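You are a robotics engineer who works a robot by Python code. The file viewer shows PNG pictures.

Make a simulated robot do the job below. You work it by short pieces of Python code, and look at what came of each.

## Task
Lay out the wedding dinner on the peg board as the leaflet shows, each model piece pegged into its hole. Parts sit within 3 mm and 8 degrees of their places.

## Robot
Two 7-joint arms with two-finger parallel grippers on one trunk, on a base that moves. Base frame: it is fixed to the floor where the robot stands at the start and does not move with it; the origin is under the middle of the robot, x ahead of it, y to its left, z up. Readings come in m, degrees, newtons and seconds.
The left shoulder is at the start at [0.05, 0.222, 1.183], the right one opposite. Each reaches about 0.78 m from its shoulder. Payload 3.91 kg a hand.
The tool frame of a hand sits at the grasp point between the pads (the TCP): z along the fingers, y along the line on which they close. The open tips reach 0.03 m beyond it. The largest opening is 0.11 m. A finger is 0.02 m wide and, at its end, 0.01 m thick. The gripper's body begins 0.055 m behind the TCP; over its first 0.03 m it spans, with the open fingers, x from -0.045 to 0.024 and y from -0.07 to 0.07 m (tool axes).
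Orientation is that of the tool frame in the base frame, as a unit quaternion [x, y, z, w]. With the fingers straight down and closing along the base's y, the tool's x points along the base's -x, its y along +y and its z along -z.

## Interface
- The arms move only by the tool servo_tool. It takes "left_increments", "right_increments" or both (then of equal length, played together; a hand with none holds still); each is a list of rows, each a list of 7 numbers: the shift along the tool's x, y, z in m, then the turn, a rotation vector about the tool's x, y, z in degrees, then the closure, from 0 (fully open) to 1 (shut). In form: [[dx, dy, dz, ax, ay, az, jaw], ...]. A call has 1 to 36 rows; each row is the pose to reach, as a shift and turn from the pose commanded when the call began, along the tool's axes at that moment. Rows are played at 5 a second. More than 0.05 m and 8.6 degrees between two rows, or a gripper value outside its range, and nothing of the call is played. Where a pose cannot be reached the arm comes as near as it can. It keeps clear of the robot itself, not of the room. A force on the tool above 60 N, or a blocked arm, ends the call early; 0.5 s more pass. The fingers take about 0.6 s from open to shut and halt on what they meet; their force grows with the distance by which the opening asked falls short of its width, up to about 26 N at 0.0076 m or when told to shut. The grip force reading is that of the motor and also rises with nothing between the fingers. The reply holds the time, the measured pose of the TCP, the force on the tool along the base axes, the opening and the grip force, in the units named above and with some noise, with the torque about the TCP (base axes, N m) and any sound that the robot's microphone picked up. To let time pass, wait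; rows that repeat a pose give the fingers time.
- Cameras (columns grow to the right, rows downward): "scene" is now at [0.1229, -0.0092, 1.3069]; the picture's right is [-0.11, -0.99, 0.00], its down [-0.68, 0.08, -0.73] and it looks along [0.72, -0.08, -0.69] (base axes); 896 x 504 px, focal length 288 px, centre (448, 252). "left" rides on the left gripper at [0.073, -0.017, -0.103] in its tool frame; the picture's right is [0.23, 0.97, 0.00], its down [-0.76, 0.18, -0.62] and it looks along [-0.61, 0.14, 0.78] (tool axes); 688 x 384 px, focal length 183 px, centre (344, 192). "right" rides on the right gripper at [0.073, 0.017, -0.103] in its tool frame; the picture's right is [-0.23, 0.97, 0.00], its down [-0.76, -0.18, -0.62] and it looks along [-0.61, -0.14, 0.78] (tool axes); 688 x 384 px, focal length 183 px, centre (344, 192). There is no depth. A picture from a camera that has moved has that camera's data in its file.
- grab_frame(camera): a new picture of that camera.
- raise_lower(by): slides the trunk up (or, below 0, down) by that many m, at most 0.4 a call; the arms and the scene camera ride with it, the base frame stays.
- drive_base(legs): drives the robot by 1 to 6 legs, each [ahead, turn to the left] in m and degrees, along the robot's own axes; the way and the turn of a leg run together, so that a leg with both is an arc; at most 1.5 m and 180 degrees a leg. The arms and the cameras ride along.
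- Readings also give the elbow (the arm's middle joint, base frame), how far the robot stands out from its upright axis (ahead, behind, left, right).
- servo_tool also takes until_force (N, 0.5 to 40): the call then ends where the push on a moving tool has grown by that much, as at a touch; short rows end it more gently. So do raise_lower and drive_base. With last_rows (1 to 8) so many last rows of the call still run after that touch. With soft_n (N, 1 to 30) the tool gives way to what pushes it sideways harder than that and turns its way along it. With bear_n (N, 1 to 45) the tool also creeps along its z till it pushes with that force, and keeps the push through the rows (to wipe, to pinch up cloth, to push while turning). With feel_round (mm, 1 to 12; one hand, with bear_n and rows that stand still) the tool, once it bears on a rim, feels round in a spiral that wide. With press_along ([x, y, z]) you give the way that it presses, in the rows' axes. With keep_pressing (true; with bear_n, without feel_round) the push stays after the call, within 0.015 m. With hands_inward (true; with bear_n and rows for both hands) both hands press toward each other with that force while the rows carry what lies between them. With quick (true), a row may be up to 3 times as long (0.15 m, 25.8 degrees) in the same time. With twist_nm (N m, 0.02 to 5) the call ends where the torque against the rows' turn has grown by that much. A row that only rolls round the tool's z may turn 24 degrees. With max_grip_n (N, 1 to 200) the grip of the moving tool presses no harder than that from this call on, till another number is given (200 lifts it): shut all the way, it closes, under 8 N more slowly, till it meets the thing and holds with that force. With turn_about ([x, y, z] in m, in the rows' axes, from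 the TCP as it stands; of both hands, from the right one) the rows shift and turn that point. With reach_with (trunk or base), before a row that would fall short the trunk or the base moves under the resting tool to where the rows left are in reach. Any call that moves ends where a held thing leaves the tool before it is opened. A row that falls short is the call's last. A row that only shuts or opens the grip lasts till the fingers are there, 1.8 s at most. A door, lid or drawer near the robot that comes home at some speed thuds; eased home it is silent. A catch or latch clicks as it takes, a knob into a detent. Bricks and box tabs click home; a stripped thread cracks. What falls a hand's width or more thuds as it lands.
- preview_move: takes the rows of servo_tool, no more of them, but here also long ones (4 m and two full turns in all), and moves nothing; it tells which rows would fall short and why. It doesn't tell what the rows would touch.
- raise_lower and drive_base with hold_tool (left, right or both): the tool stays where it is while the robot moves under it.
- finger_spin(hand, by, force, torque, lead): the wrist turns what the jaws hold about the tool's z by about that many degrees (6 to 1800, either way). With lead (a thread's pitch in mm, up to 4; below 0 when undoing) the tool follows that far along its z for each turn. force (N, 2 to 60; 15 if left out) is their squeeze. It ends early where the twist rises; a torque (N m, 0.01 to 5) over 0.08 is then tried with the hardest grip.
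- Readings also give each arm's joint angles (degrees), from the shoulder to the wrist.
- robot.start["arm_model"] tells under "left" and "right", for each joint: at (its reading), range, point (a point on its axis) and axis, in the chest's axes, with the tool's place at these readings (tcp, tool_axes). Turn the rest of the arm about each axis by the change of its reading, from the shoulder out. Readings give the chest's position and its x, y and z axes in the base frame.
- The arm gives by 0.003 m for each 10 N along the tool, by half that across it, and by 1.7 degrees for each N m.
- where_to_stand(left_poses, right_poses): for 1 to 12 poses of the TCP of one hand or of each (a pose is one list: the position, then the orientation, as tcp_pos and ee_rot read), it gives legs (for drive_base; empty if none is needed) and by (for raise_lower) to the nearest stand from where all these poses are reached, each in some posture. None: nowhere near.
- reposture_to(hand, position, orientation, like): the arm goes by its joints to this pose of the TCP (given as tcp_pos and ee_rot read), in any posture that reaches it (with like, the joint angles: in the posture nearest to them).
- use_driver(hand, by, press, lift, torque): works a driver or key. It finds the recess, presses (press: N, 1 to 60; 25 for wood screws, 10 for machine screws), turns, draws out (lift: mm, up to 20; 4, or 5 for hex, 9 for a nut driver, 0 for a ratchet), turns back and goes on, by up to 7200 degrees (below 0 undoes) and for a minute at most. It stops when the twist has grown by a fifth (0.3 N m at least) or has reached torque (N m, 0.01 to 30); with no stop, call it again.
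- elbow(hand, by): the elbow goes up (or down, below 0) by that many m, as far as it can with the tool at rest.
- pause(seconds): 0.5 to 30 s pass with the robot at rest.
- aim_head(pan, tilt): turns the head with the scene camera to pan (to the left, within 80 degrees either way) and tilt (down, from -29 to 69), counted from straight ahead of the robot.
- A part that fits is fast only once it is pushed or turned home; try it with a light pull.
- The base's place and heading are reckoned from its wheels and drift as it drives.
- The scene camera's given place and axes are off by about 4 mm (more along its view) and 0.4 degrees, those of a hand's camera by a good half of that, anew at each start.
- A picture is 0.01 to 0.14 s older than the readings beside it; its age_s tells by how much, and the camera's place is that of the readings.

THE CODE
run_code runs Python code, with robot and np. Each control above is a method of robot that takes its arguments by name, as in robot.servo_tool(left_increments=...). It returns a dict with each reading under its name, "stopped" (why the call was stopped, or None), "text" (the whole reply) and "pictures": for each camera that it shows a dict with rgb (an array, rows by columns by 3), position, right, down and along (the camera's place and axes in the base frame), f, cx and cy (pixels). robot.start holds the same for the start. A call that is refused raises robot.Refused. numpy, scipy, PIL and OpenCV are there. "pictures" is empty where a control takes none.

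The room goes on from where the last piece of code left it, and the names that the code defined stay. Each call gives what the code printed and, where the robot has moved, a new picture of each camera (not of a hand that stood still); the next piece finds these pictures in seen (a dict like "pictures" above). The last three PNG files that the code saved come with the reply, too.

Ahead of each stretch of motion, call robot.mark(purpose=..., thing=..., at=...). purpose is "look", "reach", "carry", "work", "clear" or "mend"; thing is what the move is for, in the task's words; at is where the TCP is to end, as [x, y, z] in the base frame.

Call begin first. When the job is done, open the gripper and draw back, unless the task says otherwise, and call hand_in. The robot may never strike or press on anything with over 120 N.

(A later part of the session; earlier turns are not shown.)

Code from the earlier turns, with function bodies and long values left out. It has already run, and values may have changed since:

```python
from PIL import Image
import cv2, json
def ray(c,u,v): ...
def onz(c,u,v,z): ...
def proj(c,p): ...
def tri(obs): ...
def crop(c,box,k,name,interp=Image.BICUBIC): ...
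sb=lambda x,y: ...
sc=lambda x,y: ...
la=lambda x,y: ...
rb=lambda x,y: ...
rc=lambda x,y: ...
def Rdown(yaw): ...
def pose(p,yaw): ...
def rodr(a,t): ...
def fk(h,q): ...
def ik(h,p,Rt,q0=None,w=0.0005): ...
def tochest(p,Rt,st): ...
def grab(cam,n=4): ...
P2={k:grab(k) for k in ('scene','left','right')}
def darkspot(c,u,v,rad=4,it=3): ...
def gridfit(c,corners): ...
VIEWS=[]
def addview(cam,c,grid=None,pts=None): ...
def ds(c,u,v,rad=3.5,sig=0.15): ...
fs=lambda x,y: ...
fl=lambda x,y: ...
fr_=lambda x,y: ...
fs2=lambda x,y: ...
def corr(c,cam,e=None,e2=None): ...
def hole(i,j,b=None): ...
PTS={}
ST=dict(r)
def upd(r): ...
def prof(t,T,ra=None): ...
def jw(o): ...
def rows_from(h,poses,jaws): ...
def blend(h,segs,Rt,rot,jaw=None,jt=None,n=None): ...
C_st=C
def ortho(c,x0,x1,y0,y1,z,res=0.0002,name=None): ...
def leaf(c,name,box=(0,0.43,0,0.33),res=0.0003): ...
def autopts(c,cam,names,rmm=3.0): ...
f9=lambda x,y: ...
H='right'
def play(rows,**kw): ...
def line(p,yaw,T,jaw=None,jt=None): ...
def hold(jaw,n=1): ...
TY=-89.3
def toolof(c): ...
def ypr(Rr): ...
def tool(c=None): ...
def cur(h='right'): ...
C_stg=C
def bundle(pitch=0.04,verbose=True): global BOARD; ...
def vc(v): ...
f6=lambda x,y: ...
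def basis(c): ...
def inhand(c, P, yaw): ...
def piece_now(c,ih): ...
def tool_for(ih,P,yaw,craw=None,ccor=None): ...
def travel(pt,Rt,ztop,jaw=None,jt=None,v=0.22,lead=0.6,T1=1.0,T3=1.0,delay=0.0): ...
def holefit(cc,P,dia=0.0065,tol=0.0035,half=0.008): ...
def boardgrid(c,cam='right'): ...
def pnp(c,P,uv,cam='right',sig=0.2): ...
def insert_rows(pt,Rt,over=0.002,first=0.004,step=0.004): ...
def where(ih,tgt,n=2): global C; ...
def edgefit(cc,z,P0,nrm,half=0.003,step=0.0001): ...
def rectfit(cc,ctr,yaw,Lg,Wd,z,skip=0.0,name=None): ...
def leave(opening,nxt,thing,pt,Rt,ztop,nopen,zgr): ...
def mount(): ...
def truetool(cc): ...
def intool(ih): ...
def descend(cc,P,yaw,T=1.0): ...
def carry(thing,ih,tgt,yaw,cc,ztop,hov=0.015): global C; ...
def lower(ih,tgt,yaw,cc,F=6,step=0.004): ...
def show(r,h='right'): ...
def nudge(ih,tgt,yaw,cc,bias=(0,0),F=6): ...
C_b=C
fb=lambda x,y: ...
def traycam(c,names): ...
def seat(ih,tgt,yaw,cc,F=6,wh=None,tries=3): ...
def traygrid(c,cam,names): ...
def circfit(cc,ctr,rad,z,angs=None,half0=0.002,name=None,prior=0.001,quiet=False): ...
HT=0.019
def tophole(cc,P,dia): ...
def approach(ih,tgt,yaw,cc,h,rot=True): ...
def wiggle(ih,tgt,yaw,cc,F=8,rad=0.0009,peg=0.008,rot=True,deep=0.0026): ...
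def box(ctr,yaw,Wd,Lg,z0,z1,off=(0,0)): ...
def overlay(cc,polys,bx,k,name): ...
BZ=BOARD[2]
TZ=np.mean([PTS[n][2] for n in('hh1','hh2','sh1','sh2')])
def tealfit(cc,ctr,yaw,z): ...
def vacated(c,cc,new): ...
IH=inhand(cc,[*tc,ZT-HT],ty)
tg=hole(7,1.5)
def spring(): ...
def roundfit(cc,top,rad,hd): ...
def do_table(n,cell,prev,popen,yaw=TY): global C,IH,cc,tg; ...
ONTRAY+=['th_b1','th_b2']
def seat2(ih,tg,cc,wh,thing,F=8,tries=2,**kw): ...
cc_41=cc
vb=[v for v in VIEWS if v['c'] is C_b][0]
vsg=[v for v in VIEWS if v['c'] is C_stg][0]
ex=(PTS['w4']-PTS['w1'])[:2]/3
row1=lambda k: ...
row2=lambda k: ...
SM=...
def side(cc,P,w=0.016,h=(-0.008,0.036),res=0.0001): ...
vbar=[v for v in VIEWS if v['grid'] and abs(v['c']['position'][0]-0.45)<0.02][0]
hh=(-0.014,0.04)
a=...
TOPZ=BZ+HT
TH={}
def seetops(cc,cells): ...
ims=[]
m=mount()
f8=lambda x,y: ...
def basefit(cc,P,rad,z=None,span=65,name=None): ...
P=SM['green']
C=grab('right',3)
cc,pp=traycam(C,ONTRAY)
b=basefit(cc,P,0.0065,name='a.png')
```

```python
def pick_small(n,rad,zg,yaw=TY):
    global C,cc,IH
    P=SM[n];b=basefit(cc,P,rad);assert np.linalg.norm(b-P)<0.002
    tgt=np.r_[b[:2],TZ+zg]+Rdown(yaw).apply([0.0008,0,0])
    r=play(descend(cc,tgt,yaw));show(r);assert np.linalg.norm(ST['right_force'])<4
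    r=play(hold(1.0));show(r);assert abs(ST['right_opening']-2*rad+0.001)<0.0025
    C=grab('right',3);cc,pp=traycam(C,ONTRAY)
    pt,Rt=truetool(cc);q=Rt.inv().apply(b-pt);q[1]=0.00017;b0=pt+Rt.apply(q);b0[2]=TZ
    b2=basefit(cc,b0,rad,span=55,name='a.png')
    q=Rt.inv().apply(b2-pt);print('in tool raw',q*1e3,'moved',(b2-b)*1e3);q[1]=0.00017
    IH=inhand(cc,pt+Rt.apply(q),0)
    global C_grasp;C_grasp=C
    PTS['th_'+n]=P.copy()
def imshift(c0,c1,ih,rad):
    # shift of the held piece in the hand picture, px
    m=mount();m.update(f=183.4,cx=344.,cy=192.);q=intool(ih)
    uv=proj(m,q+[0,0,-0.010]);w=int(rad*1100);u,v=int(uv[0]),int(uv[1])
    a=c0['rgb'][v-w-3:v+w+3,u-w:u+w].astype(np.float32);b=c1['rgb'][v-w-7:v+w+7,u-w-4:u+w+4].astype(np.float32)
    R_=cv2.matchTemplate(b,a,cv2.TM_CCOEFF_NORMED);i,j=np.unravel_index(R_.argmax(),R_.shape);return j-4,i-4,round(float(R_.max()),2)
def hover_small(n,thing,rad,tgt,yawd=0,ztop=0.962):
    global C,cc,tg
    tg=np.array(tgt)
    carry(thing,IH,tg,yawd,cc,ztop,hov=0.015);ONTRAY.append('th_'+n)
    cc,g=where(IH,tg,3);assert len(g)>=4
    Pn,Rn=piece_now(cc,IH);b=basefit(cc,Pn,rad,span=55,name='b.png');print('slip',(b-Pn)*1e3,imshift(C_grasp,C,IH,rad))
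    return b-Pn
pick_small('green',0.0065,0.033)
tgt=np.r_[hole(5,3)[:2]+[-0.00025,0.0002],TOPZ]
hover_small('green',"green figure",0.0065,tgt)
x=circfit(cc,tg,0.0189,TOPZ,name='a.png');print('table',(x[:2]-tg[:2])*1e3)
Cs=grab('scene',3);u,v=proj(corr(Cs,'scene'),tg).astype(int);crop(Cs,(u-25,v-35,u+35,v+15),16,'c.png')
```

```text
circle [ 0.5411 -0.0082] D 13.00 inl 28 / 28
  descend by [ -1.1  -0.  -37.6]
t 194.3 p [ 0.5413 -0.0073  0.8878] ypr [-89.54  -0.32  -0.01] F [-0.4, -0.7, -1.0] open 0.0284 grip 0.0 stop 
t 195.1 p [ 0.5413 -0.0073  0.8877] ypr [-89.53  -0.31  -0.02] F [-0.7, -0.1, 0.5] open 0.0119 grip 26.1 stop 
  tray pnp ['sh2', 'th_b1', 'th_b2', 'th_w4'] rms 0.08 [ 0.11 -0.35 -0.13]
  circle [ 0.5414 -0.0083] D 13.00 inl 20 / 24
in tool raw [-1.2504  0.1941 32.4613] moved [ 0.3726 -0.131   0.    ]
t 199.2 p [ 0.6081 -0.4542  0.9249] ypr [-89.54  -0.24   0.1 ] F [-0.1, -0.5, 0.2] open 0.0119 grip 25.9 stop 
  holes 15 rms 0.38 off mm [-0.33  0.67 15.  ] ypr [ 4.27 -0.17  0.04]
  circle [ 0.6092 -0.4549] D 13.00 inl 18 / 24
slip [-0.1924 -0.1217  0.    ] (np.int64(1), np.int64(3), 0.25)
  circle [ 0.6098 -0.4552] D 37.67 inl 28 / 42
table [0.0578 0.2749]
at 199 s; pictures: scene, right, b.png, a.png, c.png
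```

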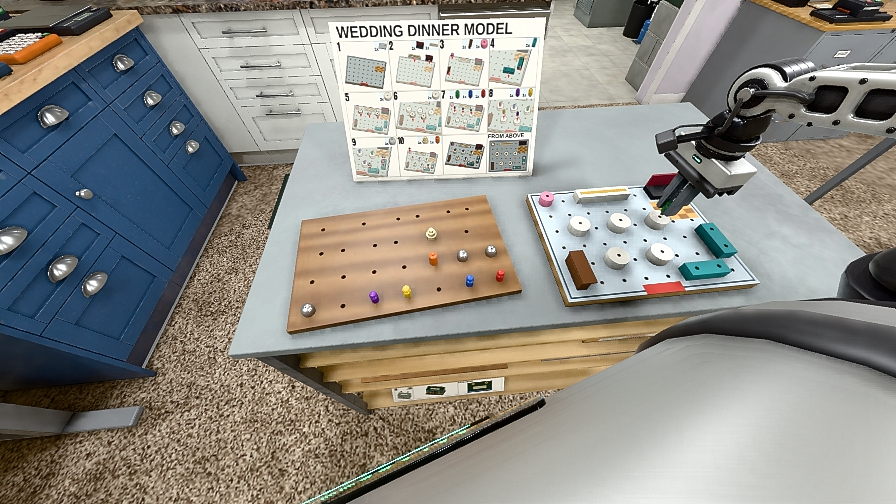

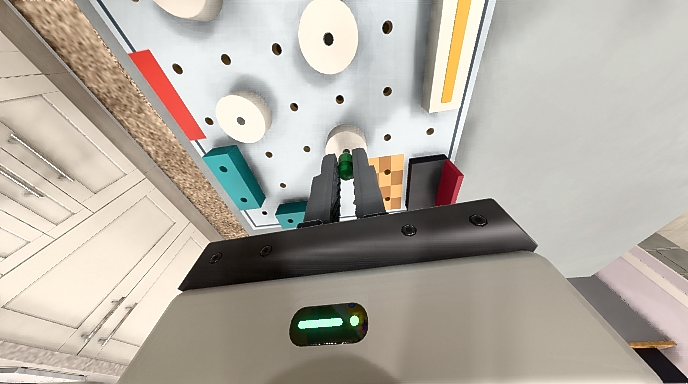

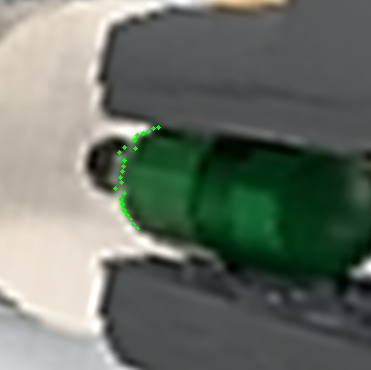

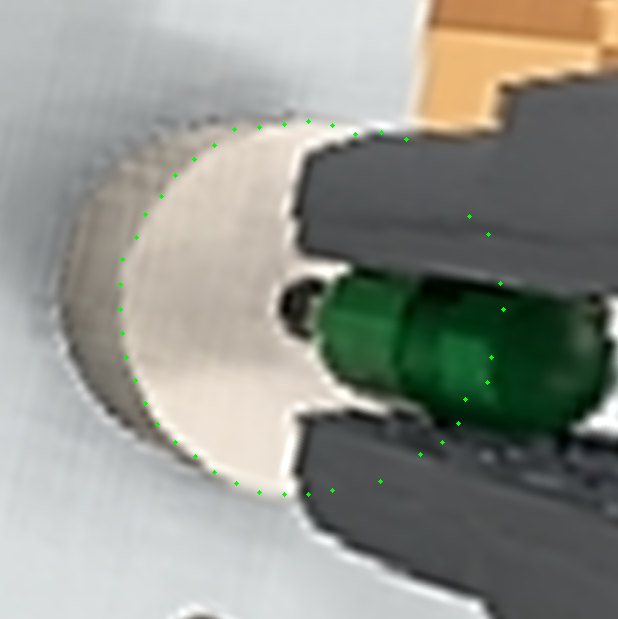

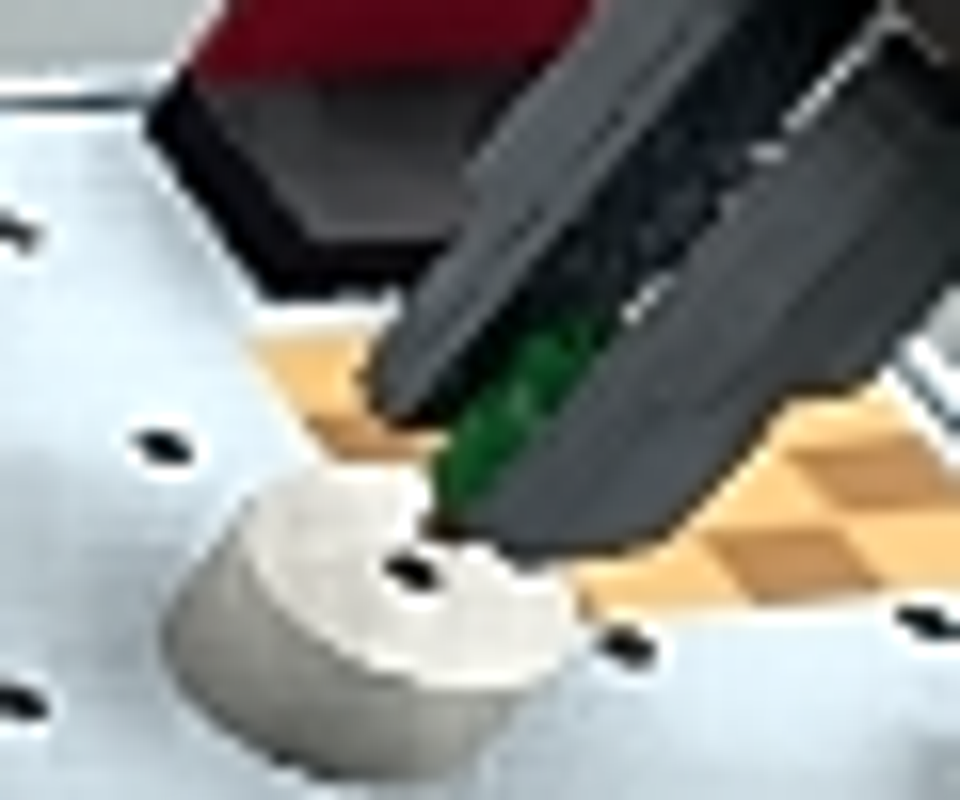

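```python
OCC={(0,5),(2,5),(3,5),(4,5),(6,5),(7,5),(0,0),(0,1),(5,0),(6,0),(7,1),(7,2),(1,3),(3,3),(5,3),(2,1),(4,1)}
def boardcam(c,cam='right'):
    g={k:v for k,v in boardgrid(c,cam).items() if k not in OCC}
    for it in range(4):
        if len(g)<3: return corr(c,cam),g,-1
        cc,e,rms=pnp(c,[hole(*k) for k in g],list(g.values()),cam)
        res={k:np.linalg.norm(proj(cc,hole(*k))-v) for k,v in g.items()};w=max(res,key=res.get)
        if res[w]<0.4: break
        g.pop(w)
    return cc,g,rms
def where(ih,tgt,n=2):
    global C
    C=grab('right',n);cc,g,rms=boardcam(C)
    Pn,Rn=piece_now(cc,ih);print('  holes',len(g),'rms %.2f'%rms,'off mm',np.round((Pn-tgt)*1e3,2),'tilt',np.round(Rn.as_euler('ZYX',degrees=True)[1:],2))
    return cc,g
def wiggle(ih,tgt,yaw,cc,F=8,rad=0.0009,peg=0.008,rot=True,deep=0.0026):
    pt,Rt=tool_for(ih,np.array(tgt),yaw,C,cc);p0,R0=cur()
    if not rot: Rt=R0;pt=p0+np.array(tgt)-piece_now(cc,ih)[0]
    rim=pt[2]+peg;gap=p0[2]-rim;P=[]
    if gap>0.003:
        P.append(np.r_[p0[:2]+(pt[:2]-p0[:2])*0.75,p0[2]-min(gap*0.35,0.004)])
        if gap>0.007: P.append(np.r_[pt[:2],rim+0.0028])
    P.append(np.r_[pt[:2],rim+min(0.001,gap+0.0008)]);P.append(np.r_[pt[:2],rim-0.0002])
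    for k in range(6):
        a=k*2*np.pi/5;P.append(np.r_[pt[:2]+rad*np.array([np.cos(a),np.sin(a)]),rim-0.0005-(deep-0.0005)*k/5])
    P+= [np.r_[pt[:2],rim-0.005],np.r_[pt[:2],rim-0.0095],np.r_[pt[:2],pt[2]-0.006]]
    r=play(rows_from(H,[(p,Rt) for p in P],[1.0]*len(P)),until_force=F);show(r);print('  rows',len(P));return r
cc,g=where(IH,tg,3);seetops(cc,[(3,3),(4,1),(5,0),(6,0)])
x=circfit(cc,tg,0.0189,TOPZ,angs=np.arange(0,181,5.),prior=0.0001);print('table',(x[:2]-tg[:2])*1e3)
BIAS=np.array([-0.0004,0,0])
cc,ok=seat2(IH,tg,cc,lambda:where(IH,tg)[0],"green figure",F=7,tries=1,deep=0.0022);print(ok)
Pn,Rn=piece_now(cc,IH);b=basefit(cc,Pn,0.0065,span=55,name='b.png');print('slip',(b-Pn)*1e3)
Cs=grab('scene',3);u,v=proj(corr(Cs,'scene'),tg).astype(int);crop(Cs,(u-25,v-35,u+35,v+15),16,'c.png')
```

```text
holes 14 rms 0.07 off mm [-0.38  0.66 14.98] tilt [-0.18  0.04]
  top (3, 3) [-0.46 -0.4 ] D 6.4 circle [-0.53 -0.35] D 37.6
  top (4, 1) [-0.33  0.38] D 6.4 circle [-0.13  0.41] D 37.7
  top (5, 0) [0.46 0.42] D 6.9 
  top (6, 0) [0.5  0.38] D 6.8 
  circle [ 0.6097 -0.4552] D 37.67 inl 34 / 38
table [-0.0622  0.2417]
t 202.4 p [ 0.6104 -0.4575  0.9096] ypr [-89.61  -0.25   0.12] F [-1.0, 0.8, 3.7] open 0.0119 grip 25.8 stop stopped in row 12 (right hand): the force on the tool changed by as much as
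  rows 12
  holes 14 rms 0.06 off mm [ 0.92 -1.49 -0.09] tilt [-0.16  0.02]
True
  circle [ 0.6106 -0.4569] D 13.00 inl 24 / 24
slip [-0.1069  0.0435  0.    ]
at 202 s; pictures: scene, right, b.png, c.png
```

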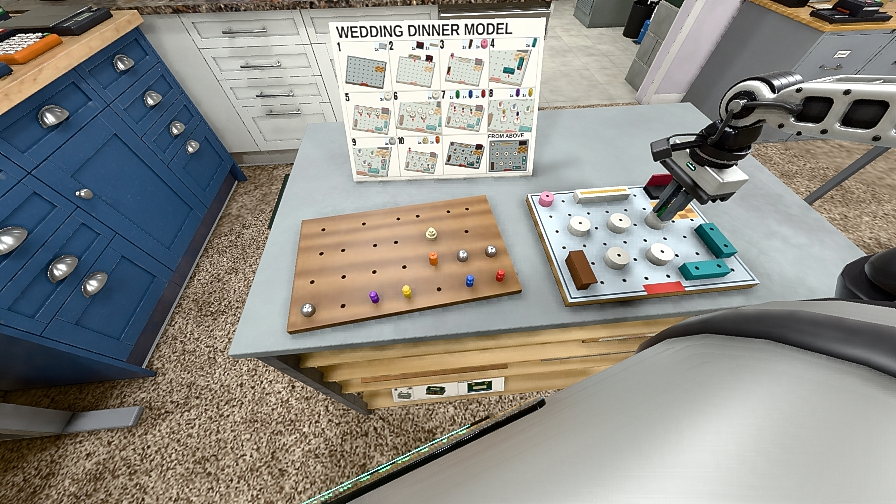

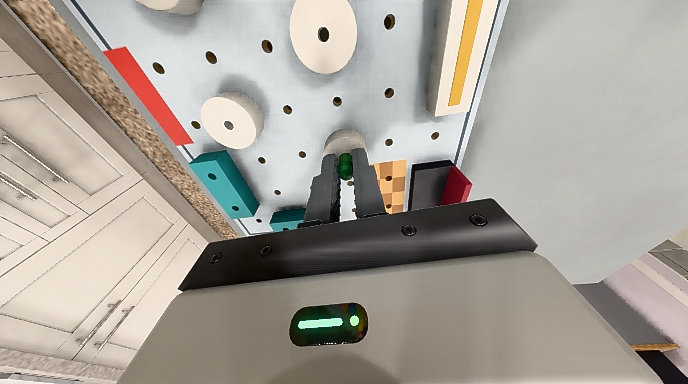

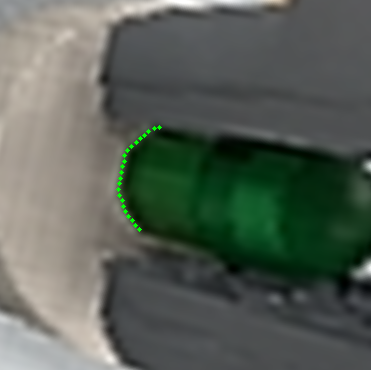

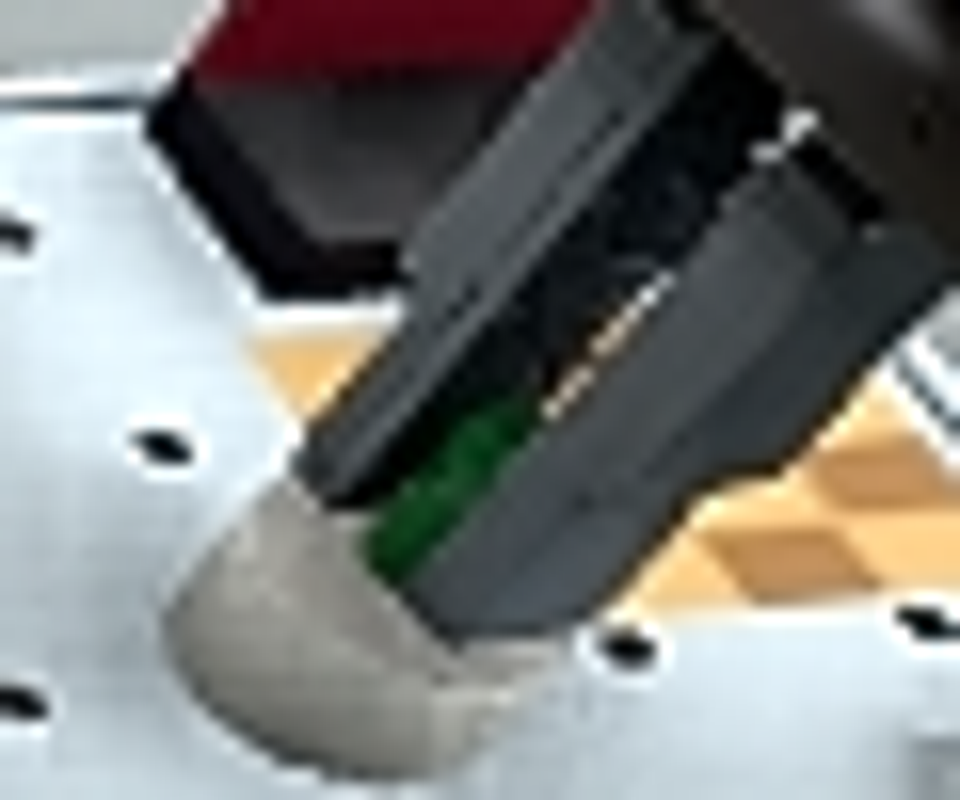

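```python
def leave(opening,nxt,thing,pt,Rt,ztop,nopen,zgr):
    p0,_=cur()
    robot.mark(purpose="clear",thing=thing,at=[float(p0[0]),float(p0[1]),float(ztop)])
    dz=max(ST['right_force'][2]-1,0)/2500
    r=play([[0,0,-dz,0,0,0,jw(opening)]])
    robot.mark(purpose="reach",thing=nxt,at=[float(pt[0]),float(pt[1]),float(zgr)])
    rows=travel(pt,Rt,ztop,jw(nopen))
    r=play(rows);show(r);return r
NAME=dict(green="green figure",blue="blue figure",red="red figure",purple="purple figure",yellow="yellow figure",dome1="silver dome",dome2="silver dome",dome3="silver dome",cake="cake",urn="orange urn")
def do_fig(n,cell,prev,popen=0.028):
    global C,cc,tg
    P=SM[n]
    leave(popen,NAME[n],prev,np.array([P[0],P[1],0.924]),Rdown(TY),0.955,0.028,0.888)
    C=grab('right',3);cc,pp=traycam(C,ONTRAY)
    pick_small(n,0.0065,0.033)
    tgt=np.mean(TH[cell],0)
    sl=hover_small(n,NAME[n],0.0065,tgt);assert np.linalg.norm(sl)<0.0008
    x=circfit(cc,tg,0.0189,TOPZ,angs=np.arange(0,181,5.),prior=0.0001);d=x[:2]-tg[:2];print('table',d*1e3);assert np.linalg.norm(d)<0.001
    seetops(cc,[k for k in FREE if k!=cell]);FREE.remove(cell)
    cc,ok=seat2(IH,tg,cc,lambda:where(IH,tg)[0],NAME[n],F=7,tries=2,deep=0.0022);print('SEATED' if ok else 'NOT SEATED')
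    Pn,Rn=piece_now(cc,IH);b=basefit(cc,Pn,0.0065,span=55);print('slip',(b-Pn)*1e3,'from nominal',(b-hole(*cell))[:2]*1e3)
    Cs=grab('scene',3);u,v=proj(corr(Cs,'scene'),tg).astype(int);crop(Cs,(u-40,v-40,u+50,v+25),10,'c.png')
    return ok
FREE=[(1,3),(3,3),(2,1),(4,1),(5,0),(6,0),(7,1),(7,2),(0,5)]
ok=do_fig('blue',(3,3),"green figure")
```

```text
t 207.1 p [ 0.54   -0.0603  0.9241] ypr [-89.07   0.05  -0.24] F [0.3, 0.1, 0.9] open 0.0281 grip 0.0 stop 
  tray pnp ['th_b1', 'th_b2', 'th_w5', 'th_green'] rms 0.15 [-0.08 -0.46 -0.15]
  circle [ 0.5418 -0.0622] D 13.00 inl 26 / 28
  descend by [  1.9  -1.5 -35.8]
t 208.4 p [ 0.5425 -0.0621  0.8883] ypr [-89.58   0.     0.31] F [-0.6, -0.8, 0.0] open 0.0281 grip 0.1 stop 
t 209.0 p [ 0.5422 -0.0622  0.8882] ypr [-89.57   0.01   0.27] F [-0.3, -1.1, -0.1] open 0.0117 grip 25.8 stop 
  tray pnp ['th_b1', 'th_b2', 'th_w5', 'th_green'] rms 0.14 [ 0.43 -0.65 -0.2 ]
  circle [ 0.5428 -0.0622] D 13.00 inl 24 / 24
in tool raw [-0.567   0.1034 32.856 ] moved [ 1.0905 -0.0758  0.    ]
t 212.5 p [ 0.6158 -0.3743  0.9265] ypr [-89.47   0.18   0.14] F [0.2, -0.8, -0.6] open 0.0117 grip 26.2 stop 
  holes 17 rms 0.07 off mm [ 0.94  1.17 15.41] tilt [0.05 0.07]
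  circle [ 0.6162 -0.3755] D 13.00 inl 14 / 24
slip [-0.3075 -0.308   0.    ] (np.int64(0), np.int64(4), 0.23)
  circle [ 0.6155 -0.3763] D 37.78 inl 34 / 38
table [0.0007 0.0916]
  top (1, 3) [ 0.37 -0.51] D 6.3 circle [ 0.38 -0.44] D 37.7
  top (2, 1) [0.25 0.27] D 6.5 circle [0.59 0.38] D 37.7
  top (4, 1) [-0.32  0.26] D 6.2 circle [-0.25  0.48] D 37.6
  top (5, 0) [0.58 0.3 ] D 6.9 
t 215.8 p [ 0.6152 -0.376   0.9103] ypr [-89.56   0.04   0.27] F [0.3, 0.0, 0.9] open 0.0117 grip 26.2 stop stopped in row 13 (right hand): the force on the tool changed by as much as
  rows 13
  holes 17 rms 0.05 off mm [-0.25 -0.61 -0.03] tilt [-0.01 -0.01]
SEATED
  circle [ 0.615  -0.3771] D 13.00 inl 23 / 24
slip [-0.2515 -0.1328  0.    ] from nominal [-0.8831 -1.2194]
at 216 s; pictures: scene, right, a.png, b.png, c.png
```

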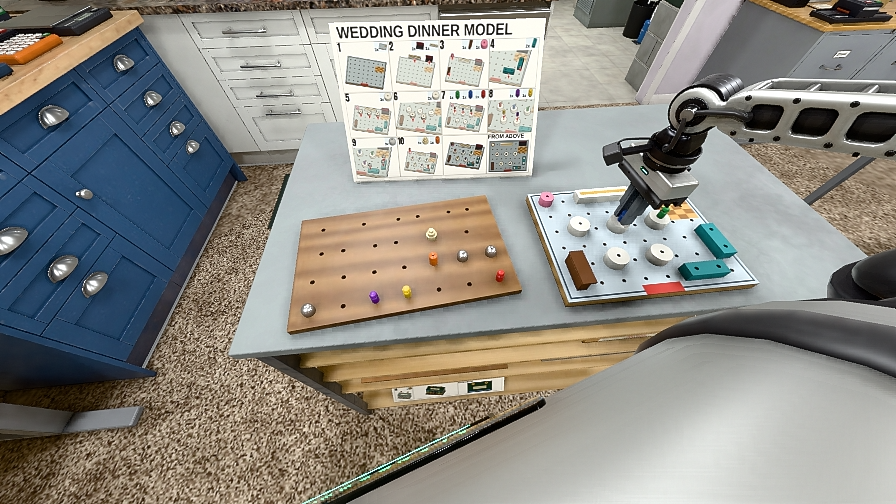

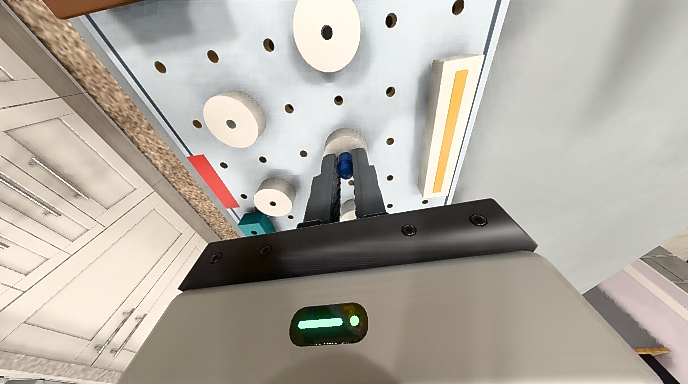

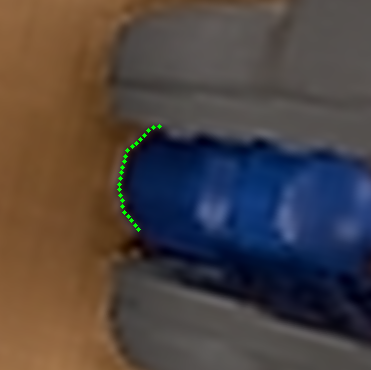

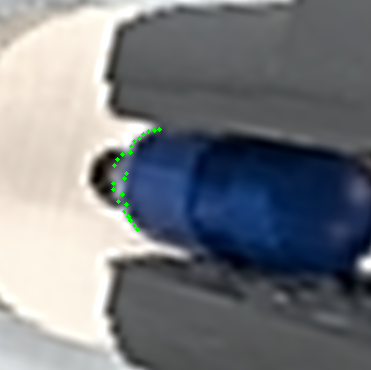

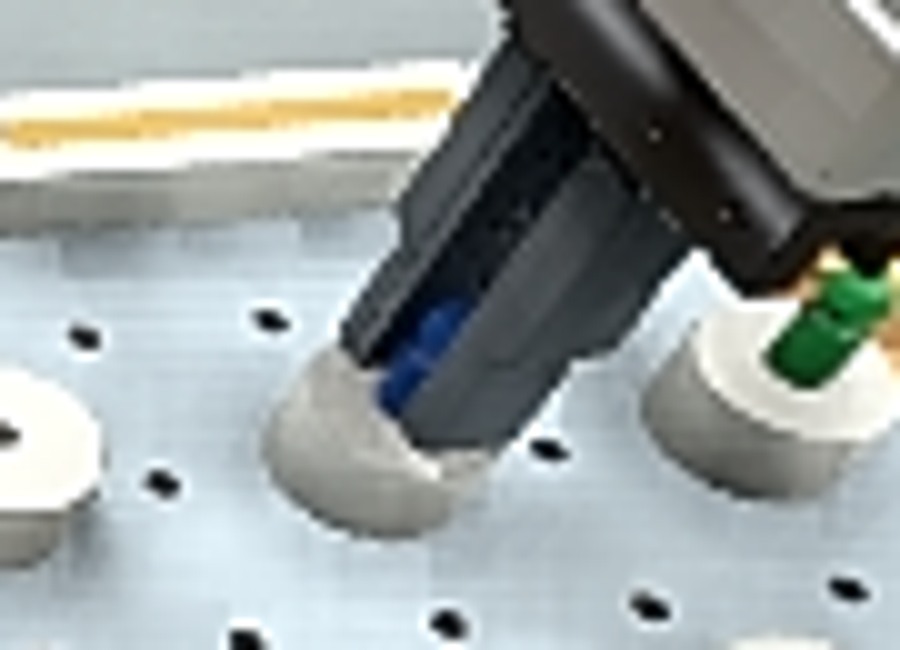

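```python
ok=do_fig('red',(1,3),"blue figure")
```

```text
t 219.8 p [ 0.5427 -0.1143  0.9213] ypr [-89.07  -0.03  -0.11] F [-0.3, 0.8, 0.1] open 0.0278 grip 0.0 stop 
  tray pnp ['th_b2', 'th_w5', 'th_blue'] rms 0.18 [ 0.74 -0.19 -1.06]
  circle [ 0.5424 -0.116 ] D 13.00 inl 28 / 28
  descend by [ -1.1  -1.7 -33.9]
t 221.0 p [ 0.5416 -0.1163  0.8897] ypr [-89.13  -0.02  -0.  ] F [0.6, 0.1, 0.5] open 0.0278 grip 0.0 stop 
t 221.6 p [ 0.5415 -0.1163  0.8896] ypr [-89.13  -0.02  -0.  ] F [0.6, 0.3, 0.1] open 0.0118 grip 26.2 stop 
  tray pnp ['th_b2', 'th_w5', 'th_blue'] rms 0.21 [-0.09 -0.31 -0.36]
  circle [ 0.5415 -0.1164] D 13.00 inl 24 / 24
in tool raw [-0.5994  0.2172 34.589 ] moved [-0.9332 -0.3137  0.    ]
t 224.6 p [ 0.6218 -0.298   0.928 ] ypr [-89.04  -0.02  -0.08] F [0.2, 0.0, -0.9] open 0.0118 grip 25.9 stop 
  holes 12 rms 0.06 off mm [ 0.49  0.17 15.45] tilt [-0.01  0.  ]
  circle [ 0.6225 -0.2966] D 13.00 inl 14 / 24
slip [-0.1467 -0.0999  0.    ] (np.int64(0), np.int64(0), 0.43)
  circle [ 0.6221 -0.2965] D 37.86 inl 36 / 38
table [-0.1397  0.1346]
  top (2, 1) [0.19 0.09] D 6.2 circle [0.45 0.46] D 37.3
  top (0, 5) [ 0.11 -0.41] D 6.5 
t 227.8 p [ 0.621  -0.297   0.9117] ypr [-89.06  -0.01  -0.14] F [-1.4, -0.3, 0.3] open 0.0118 grip 26.1 stop stopped in row 13 (right hand): the force on the tool changed by as much as
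  rows 13
  holes 12 rms 0.07 off mm [ 0.46 -0.32  0.02] tilt [ 0.02 -0.01]
SEATED
  circle [ 0.6225 -0.297 ] D 13.00 inl 22 / 24
slip [-0.1351 -0.0571  0.    ] from nominal [ 0.7134 -0.8704]
at 228 s; pictures: scene, right, a.png, b.png, c.png
```

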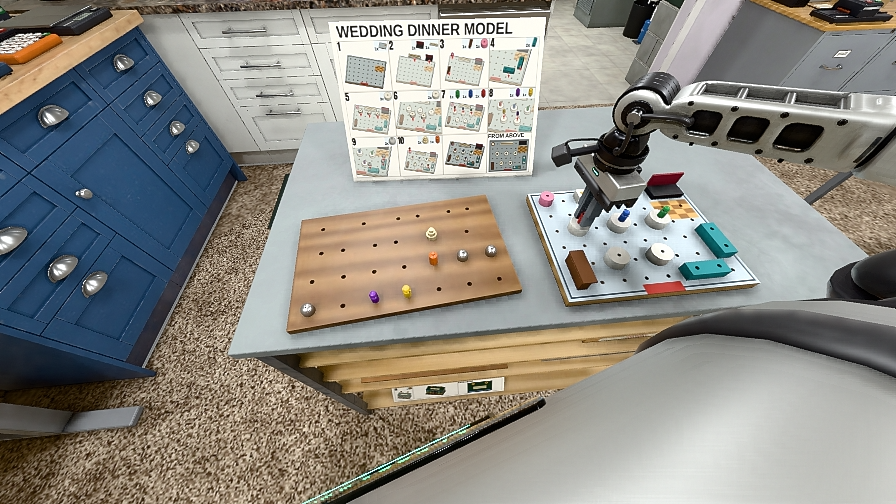

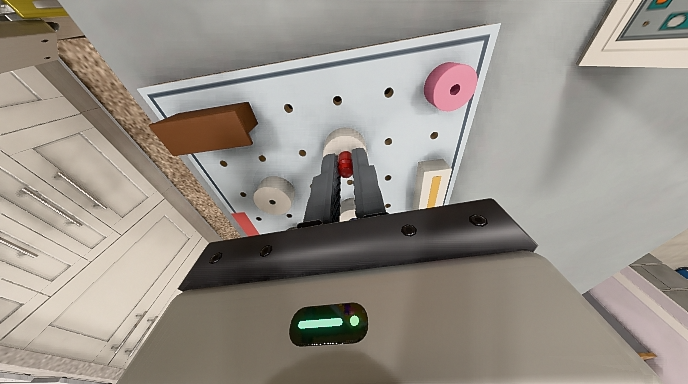

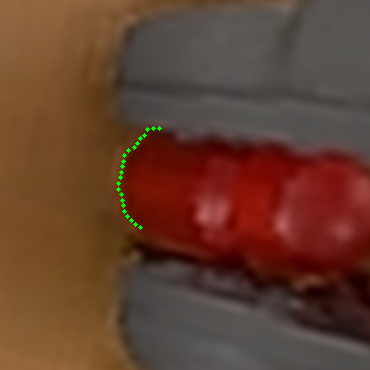

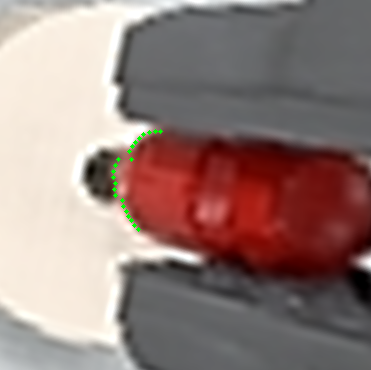

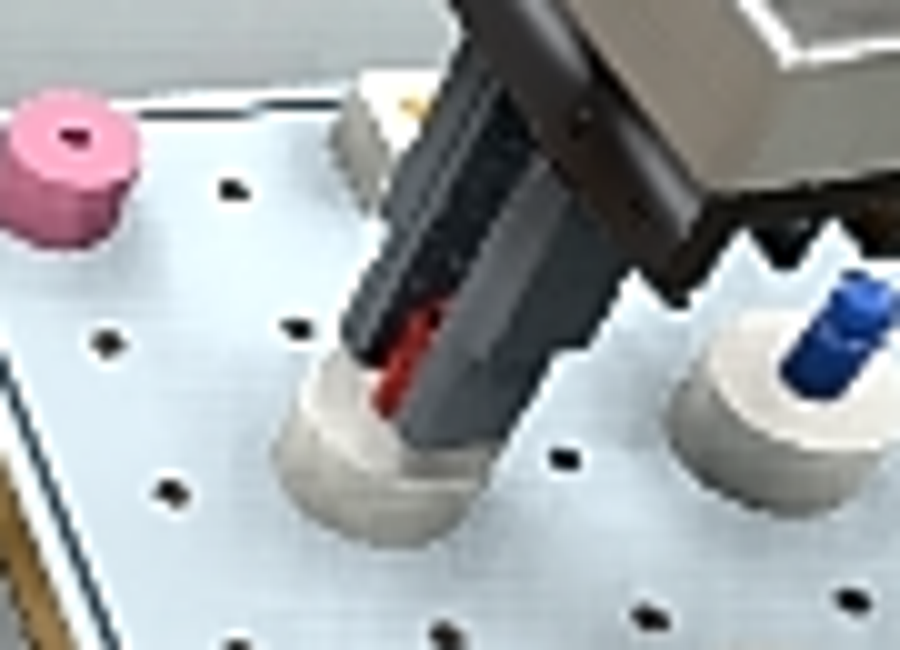

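```python
ok=do_fig('purple',(4,1),"red figure")
```

```text
t 232.3 p [0.5406 0.1004 0.921 ] ypr [-89.66   0.11   0.37] F [0.3, 0.8, 0.4] open 0.0279 grip 0.1 stop 
  tray pnp ['hh2', 'sh1', 'sh2', 'th_tB1', 'th_tB2', 'th_pink', 'th_tA2', 'th_w4', 'th_w3', 'th_w2'] rms 0.08 [-0.15  0.   -0.86]
  circle [0.5401 0.0998] D 13.00 inl 28 / 28
  descend by [ -0.4  -0.4 -33.6]
t 233.6 p [0.5388 0.1012 0.8899] ypr [-89.1   -0.29  -0.2 ] F [-0.4, -0.2, 0.1] open 0.0279 grip 0.1 stop 
t 234.1 p [0.5388 0.1011 0.8898] ypr [-89.11  -0.3   -0.2 ] F [0.1, 0.4, -0.7] open 0.0119 grip 25.7 stop 
  tray pnp ['hh2', 'sh1', 'sh2', 'th_tB1', 'th_tB2', 'th_pink', 'th_tA2', 'th_w4', 'th_w3', 'th_w2'] rms 0.07 [ 0.52 -0.26  0.91]
  circle [0.539  0.0996] D 13.00 inl 24 / 24
in tool raw [-0.8034  0.0222 33.902 ] moved [-1.1113 -0.1576  0.    ]
t 238.4 p [ 0.5306 -0.4098  0.9243] ypr [-88.98  -0.35  -0.25] F [0.3, 1.1, 0.1] open 0.0119 grip 26.2 stop 
  holes 14 rms 0.05 off mm [-1.13 -0.29 13.24] tilt [-0.08 -0.03]
  circle [ 0.5316 -0.4101] D 13.00 inl 22 / 24
slip [-0.1622 -0.2623  0.    ] (np.int64(1), np.int64(4), 0.35)
  circle [ 0.5331 -0.4094] D 37.77 inl 33 / 38
table [0.2418 0.1466]
  top (2, 1) [0.3 0.3] D 6.4 circle [0.34 0.27] D 37.4
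t 241.6 p [ 0.5322 -0.4108  0.9116] ypr [-89.16  -0.41  -0.16] F [0.1, -0.5, 1.2] open 0.0119 grip 26.0 stop stopped in row 12 (right hand): the force on the tool changed by as much as
  rows 12
  holes 13 rms 0.06 off mm [-0.27  0.06 -0.41] tilt [-0.06 -0.04]
SEATED
  circle [ 0.5324 -0.4097] D 13.00 inl 21 / 24
slip [-0.1957 -0.1557  0.    ] from nominal [-0.7904  0.2254]
at 242 s; pictures: scene, right, a.png, b.png, c.png
```

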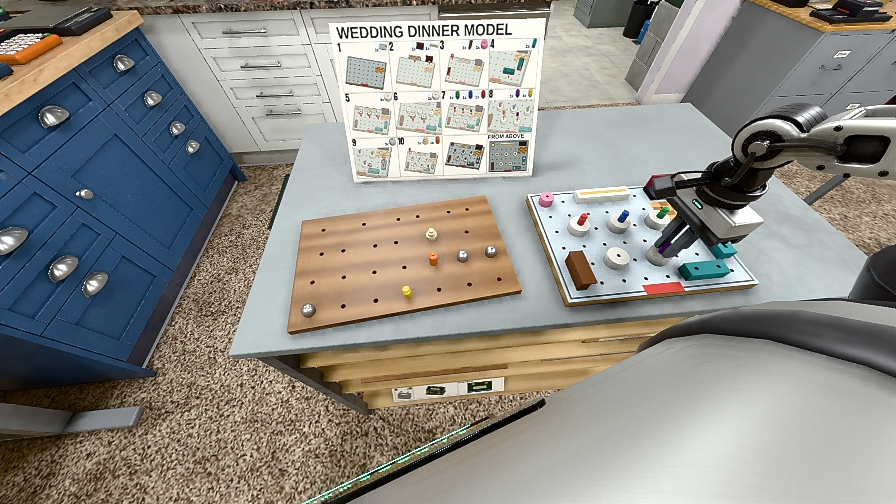

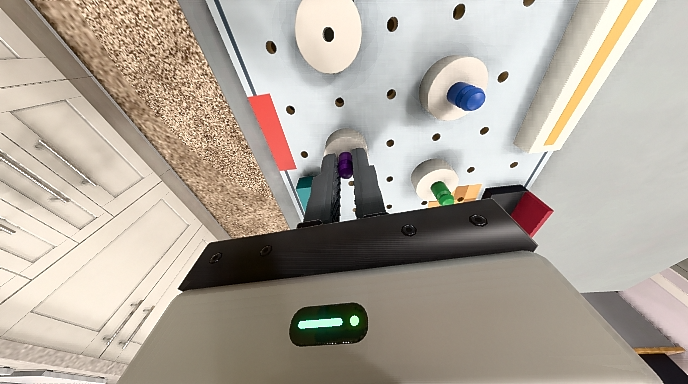

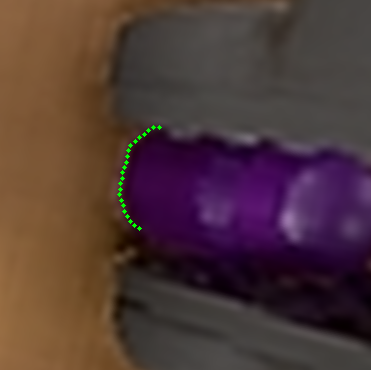

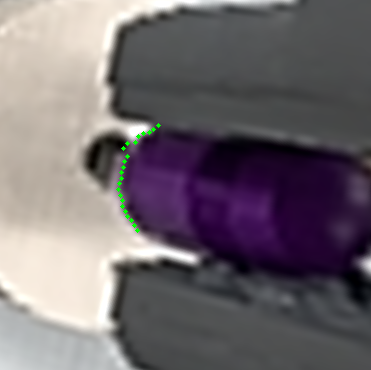

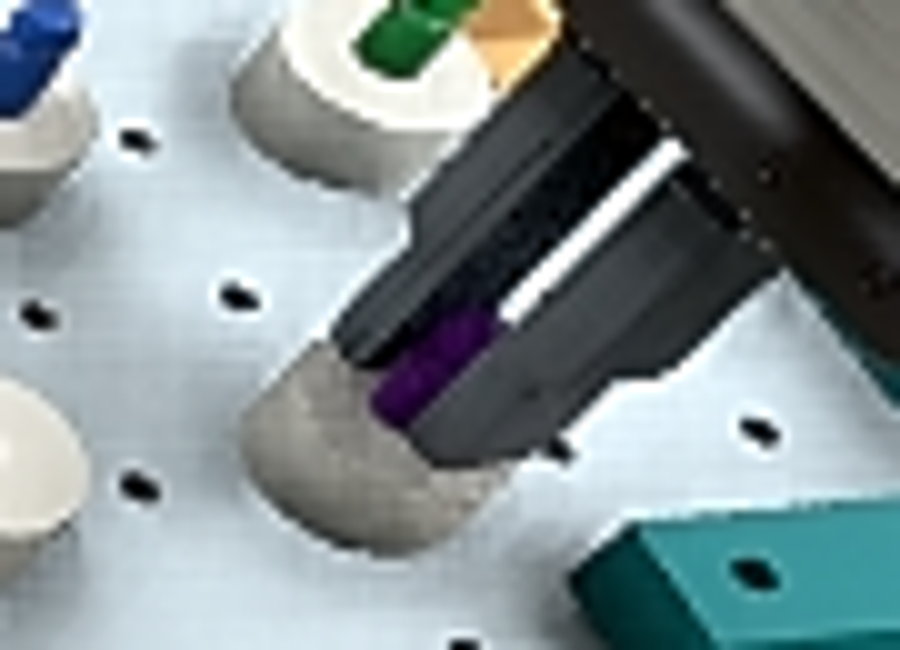

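```python
ok=do_fig('yellow',(2,1),"purple figure")
```

```text
t 246.3 p [0.5399 0.0482 0.9257] ypr [-89.17   0.18  -0.06] F [0.2, 0.9, 0.2] open 0.0277 grip 0.1 stop 
  tray pnp ['sh1', 'sh2', 'th_tB1', 'th_tB2', 'th_b1', 'th_w4', 'th_w3', 'th_green', 'th_purple'] rms 0.09 [ 1.52 -0.78 -0.02]
  circle [0.5406 0.0458] D 13.00 inl 25 / 28
  descend by [ -0.8  -1.9 -37.1]
t 247.6 p [0.541  0.0444 0.888 ] ypr [-89.22   0.2    0.02] F [-0.8, 0.7, -0.4] open 0.0277 grip 0.1 stop 
t 248.2 p [0.541  0.0445 0.888 ] ypr [-89.22   0.2    0.04] F [0.7, 1.0, 0.6] open 0.0116 grip 26.1 stop 
  tray pnp ['sh1', 'sh2', 'th_tB1', 'th_tB2', 'th_b1', 'th_w4', 'th_w3', 'th_purple'] rms 0.09 [-0.96 -0.89 -0.68]
  circle [0.5398 0.0457] D 13.00 inl 20 / 24
in tool raw [-0.3703 -0.29   32.8852] moved [-0.7972 -0.1774  0.    ]
t 251.9 p [ 0.5378 -0.3307  0.9255] ypr [-89.18   0.21   0.1 ] F [-0.8, -1.0, 0.3] open 0.0116 grip 25.8 stop 
  holes 15 rms 0.07 off mm [-1.5  -0.18 14.82] tilt [-0.05 -0.01]
  circle [ 0.5379 -0.33  ] D 13.00 inl 14 / 24
slip [0.0858 0.1224 0.    ] (np.int64(0), np.int64(3), 0.35)
  circle [ 0.5395 -0.3295] D 37.20 inl 31 / 38
table [0.1676 0.4026]
t 254.7 p [ 0.5405 -0.3292  0.9187] ypr [-89.22   0.15   0.02] F [-0.2, -0.9, 1.2] open 0.0116 grip 26.4 stop stopped in row 11 (right hand): the force on the tool changed by as much as
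  rows 12
  holes 14 rms 0.04 off mm [1.09 0.4  8.18] tilt [-0.01 -0.1 ]
t 257.5 p [ 0.539  -0.3317  0.9114] ypr [-89.16   0.1   -0.01] F [0.5, -1.1, 0.4] open 0.0116 grip 25.6 stop stopped in row 11 (right hand): the force on the tool changed by as much as
  rows 11
  holes 13 rms 0.04 off mm [-0.18 -0.06 -0.29] tilt [-0.   -0.09]
SEATED
  circle [ 0.5388 -0.3302] D 13.00 inl 20 / 24
slip [-0.3061 -0.1978  0.    ] from nominal [-0.2337 -0.0351]
at 258 s; pictures: scene, right, a.png, b.png, c.png
```

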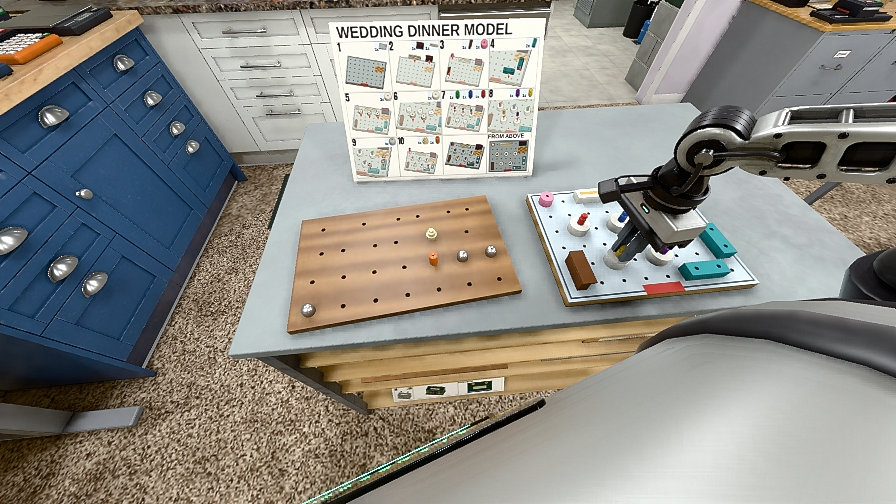

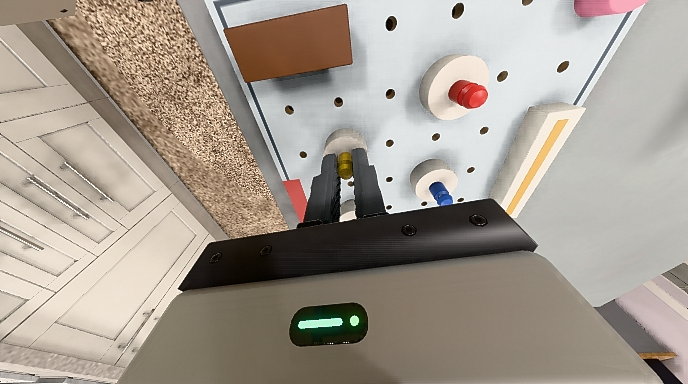

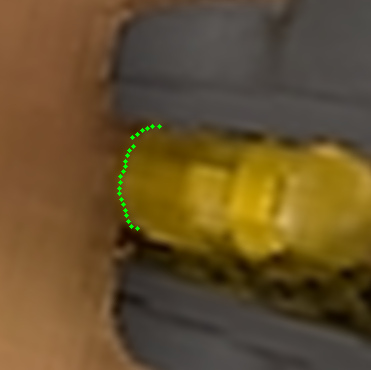

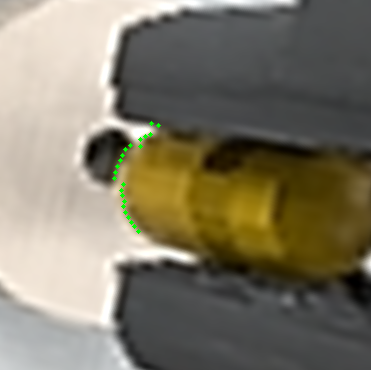

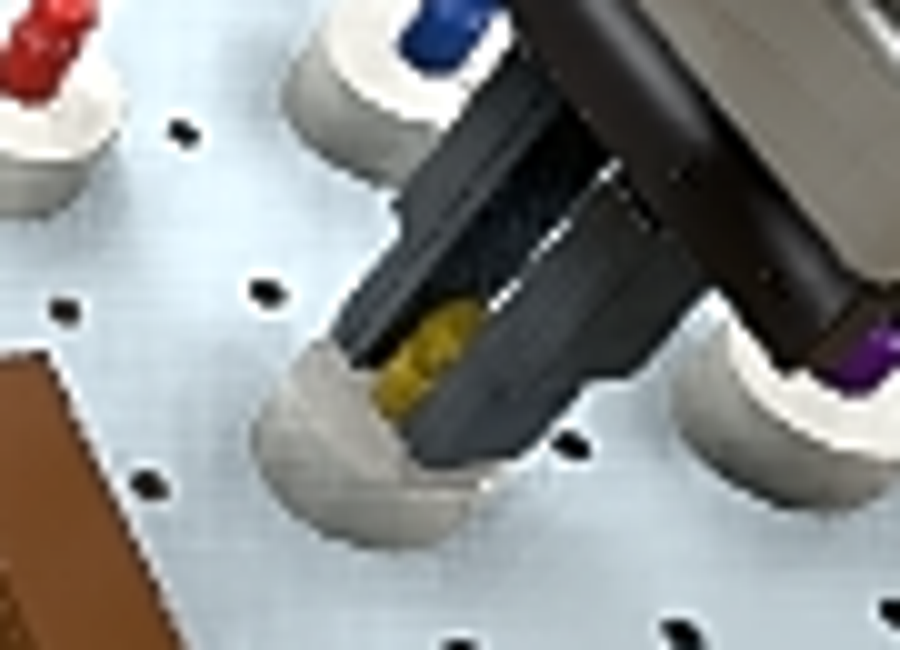

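```python
P=SM['dome3']
leave(0.028,"silver dome","yellow figure",np.array([P[0],P[1],0.92]),Rdown(TY),0.955,0.034,0.887)
C=grab('right',3);cc,pp=traycam(C,ONTRAY)
print(P);b=basefit(cc,P,0.0105,name='a.png')
def rev(P,prof):
    a=np.radians(np.arange(0,361,10));return [[np.array(P)+[r_*np.cos(t),r_*np.sin(t),z] for t in a] for r_,z in prof]
DOME=[(0.0105,0),(0.0105,0.007),(0.002,0.0175)]
overlay(cc,rev(P,DOME),(310,115,380,185),12,'b.png')
```

```text
t 261.2 p [ 0.5996 -0.1136  0.9192] ypr [-89.3   -0.2    0.24] F [0.0, -0.1, 0.8] open 0.034 grip 0.2 stop 
  tray pnp ['th_b1', 'th_b2', 'th_w5', 'th_blue', 'th_red'] rms 0.11 [-0.3  -0.42  0.45]
[ 0.5995 -0.1152  0.8551]
  circle [ 0.5994 -0.1153] D 21.00 inl 28 / 28
at 261 s; pictures: scene, right, a.png, b.png
```

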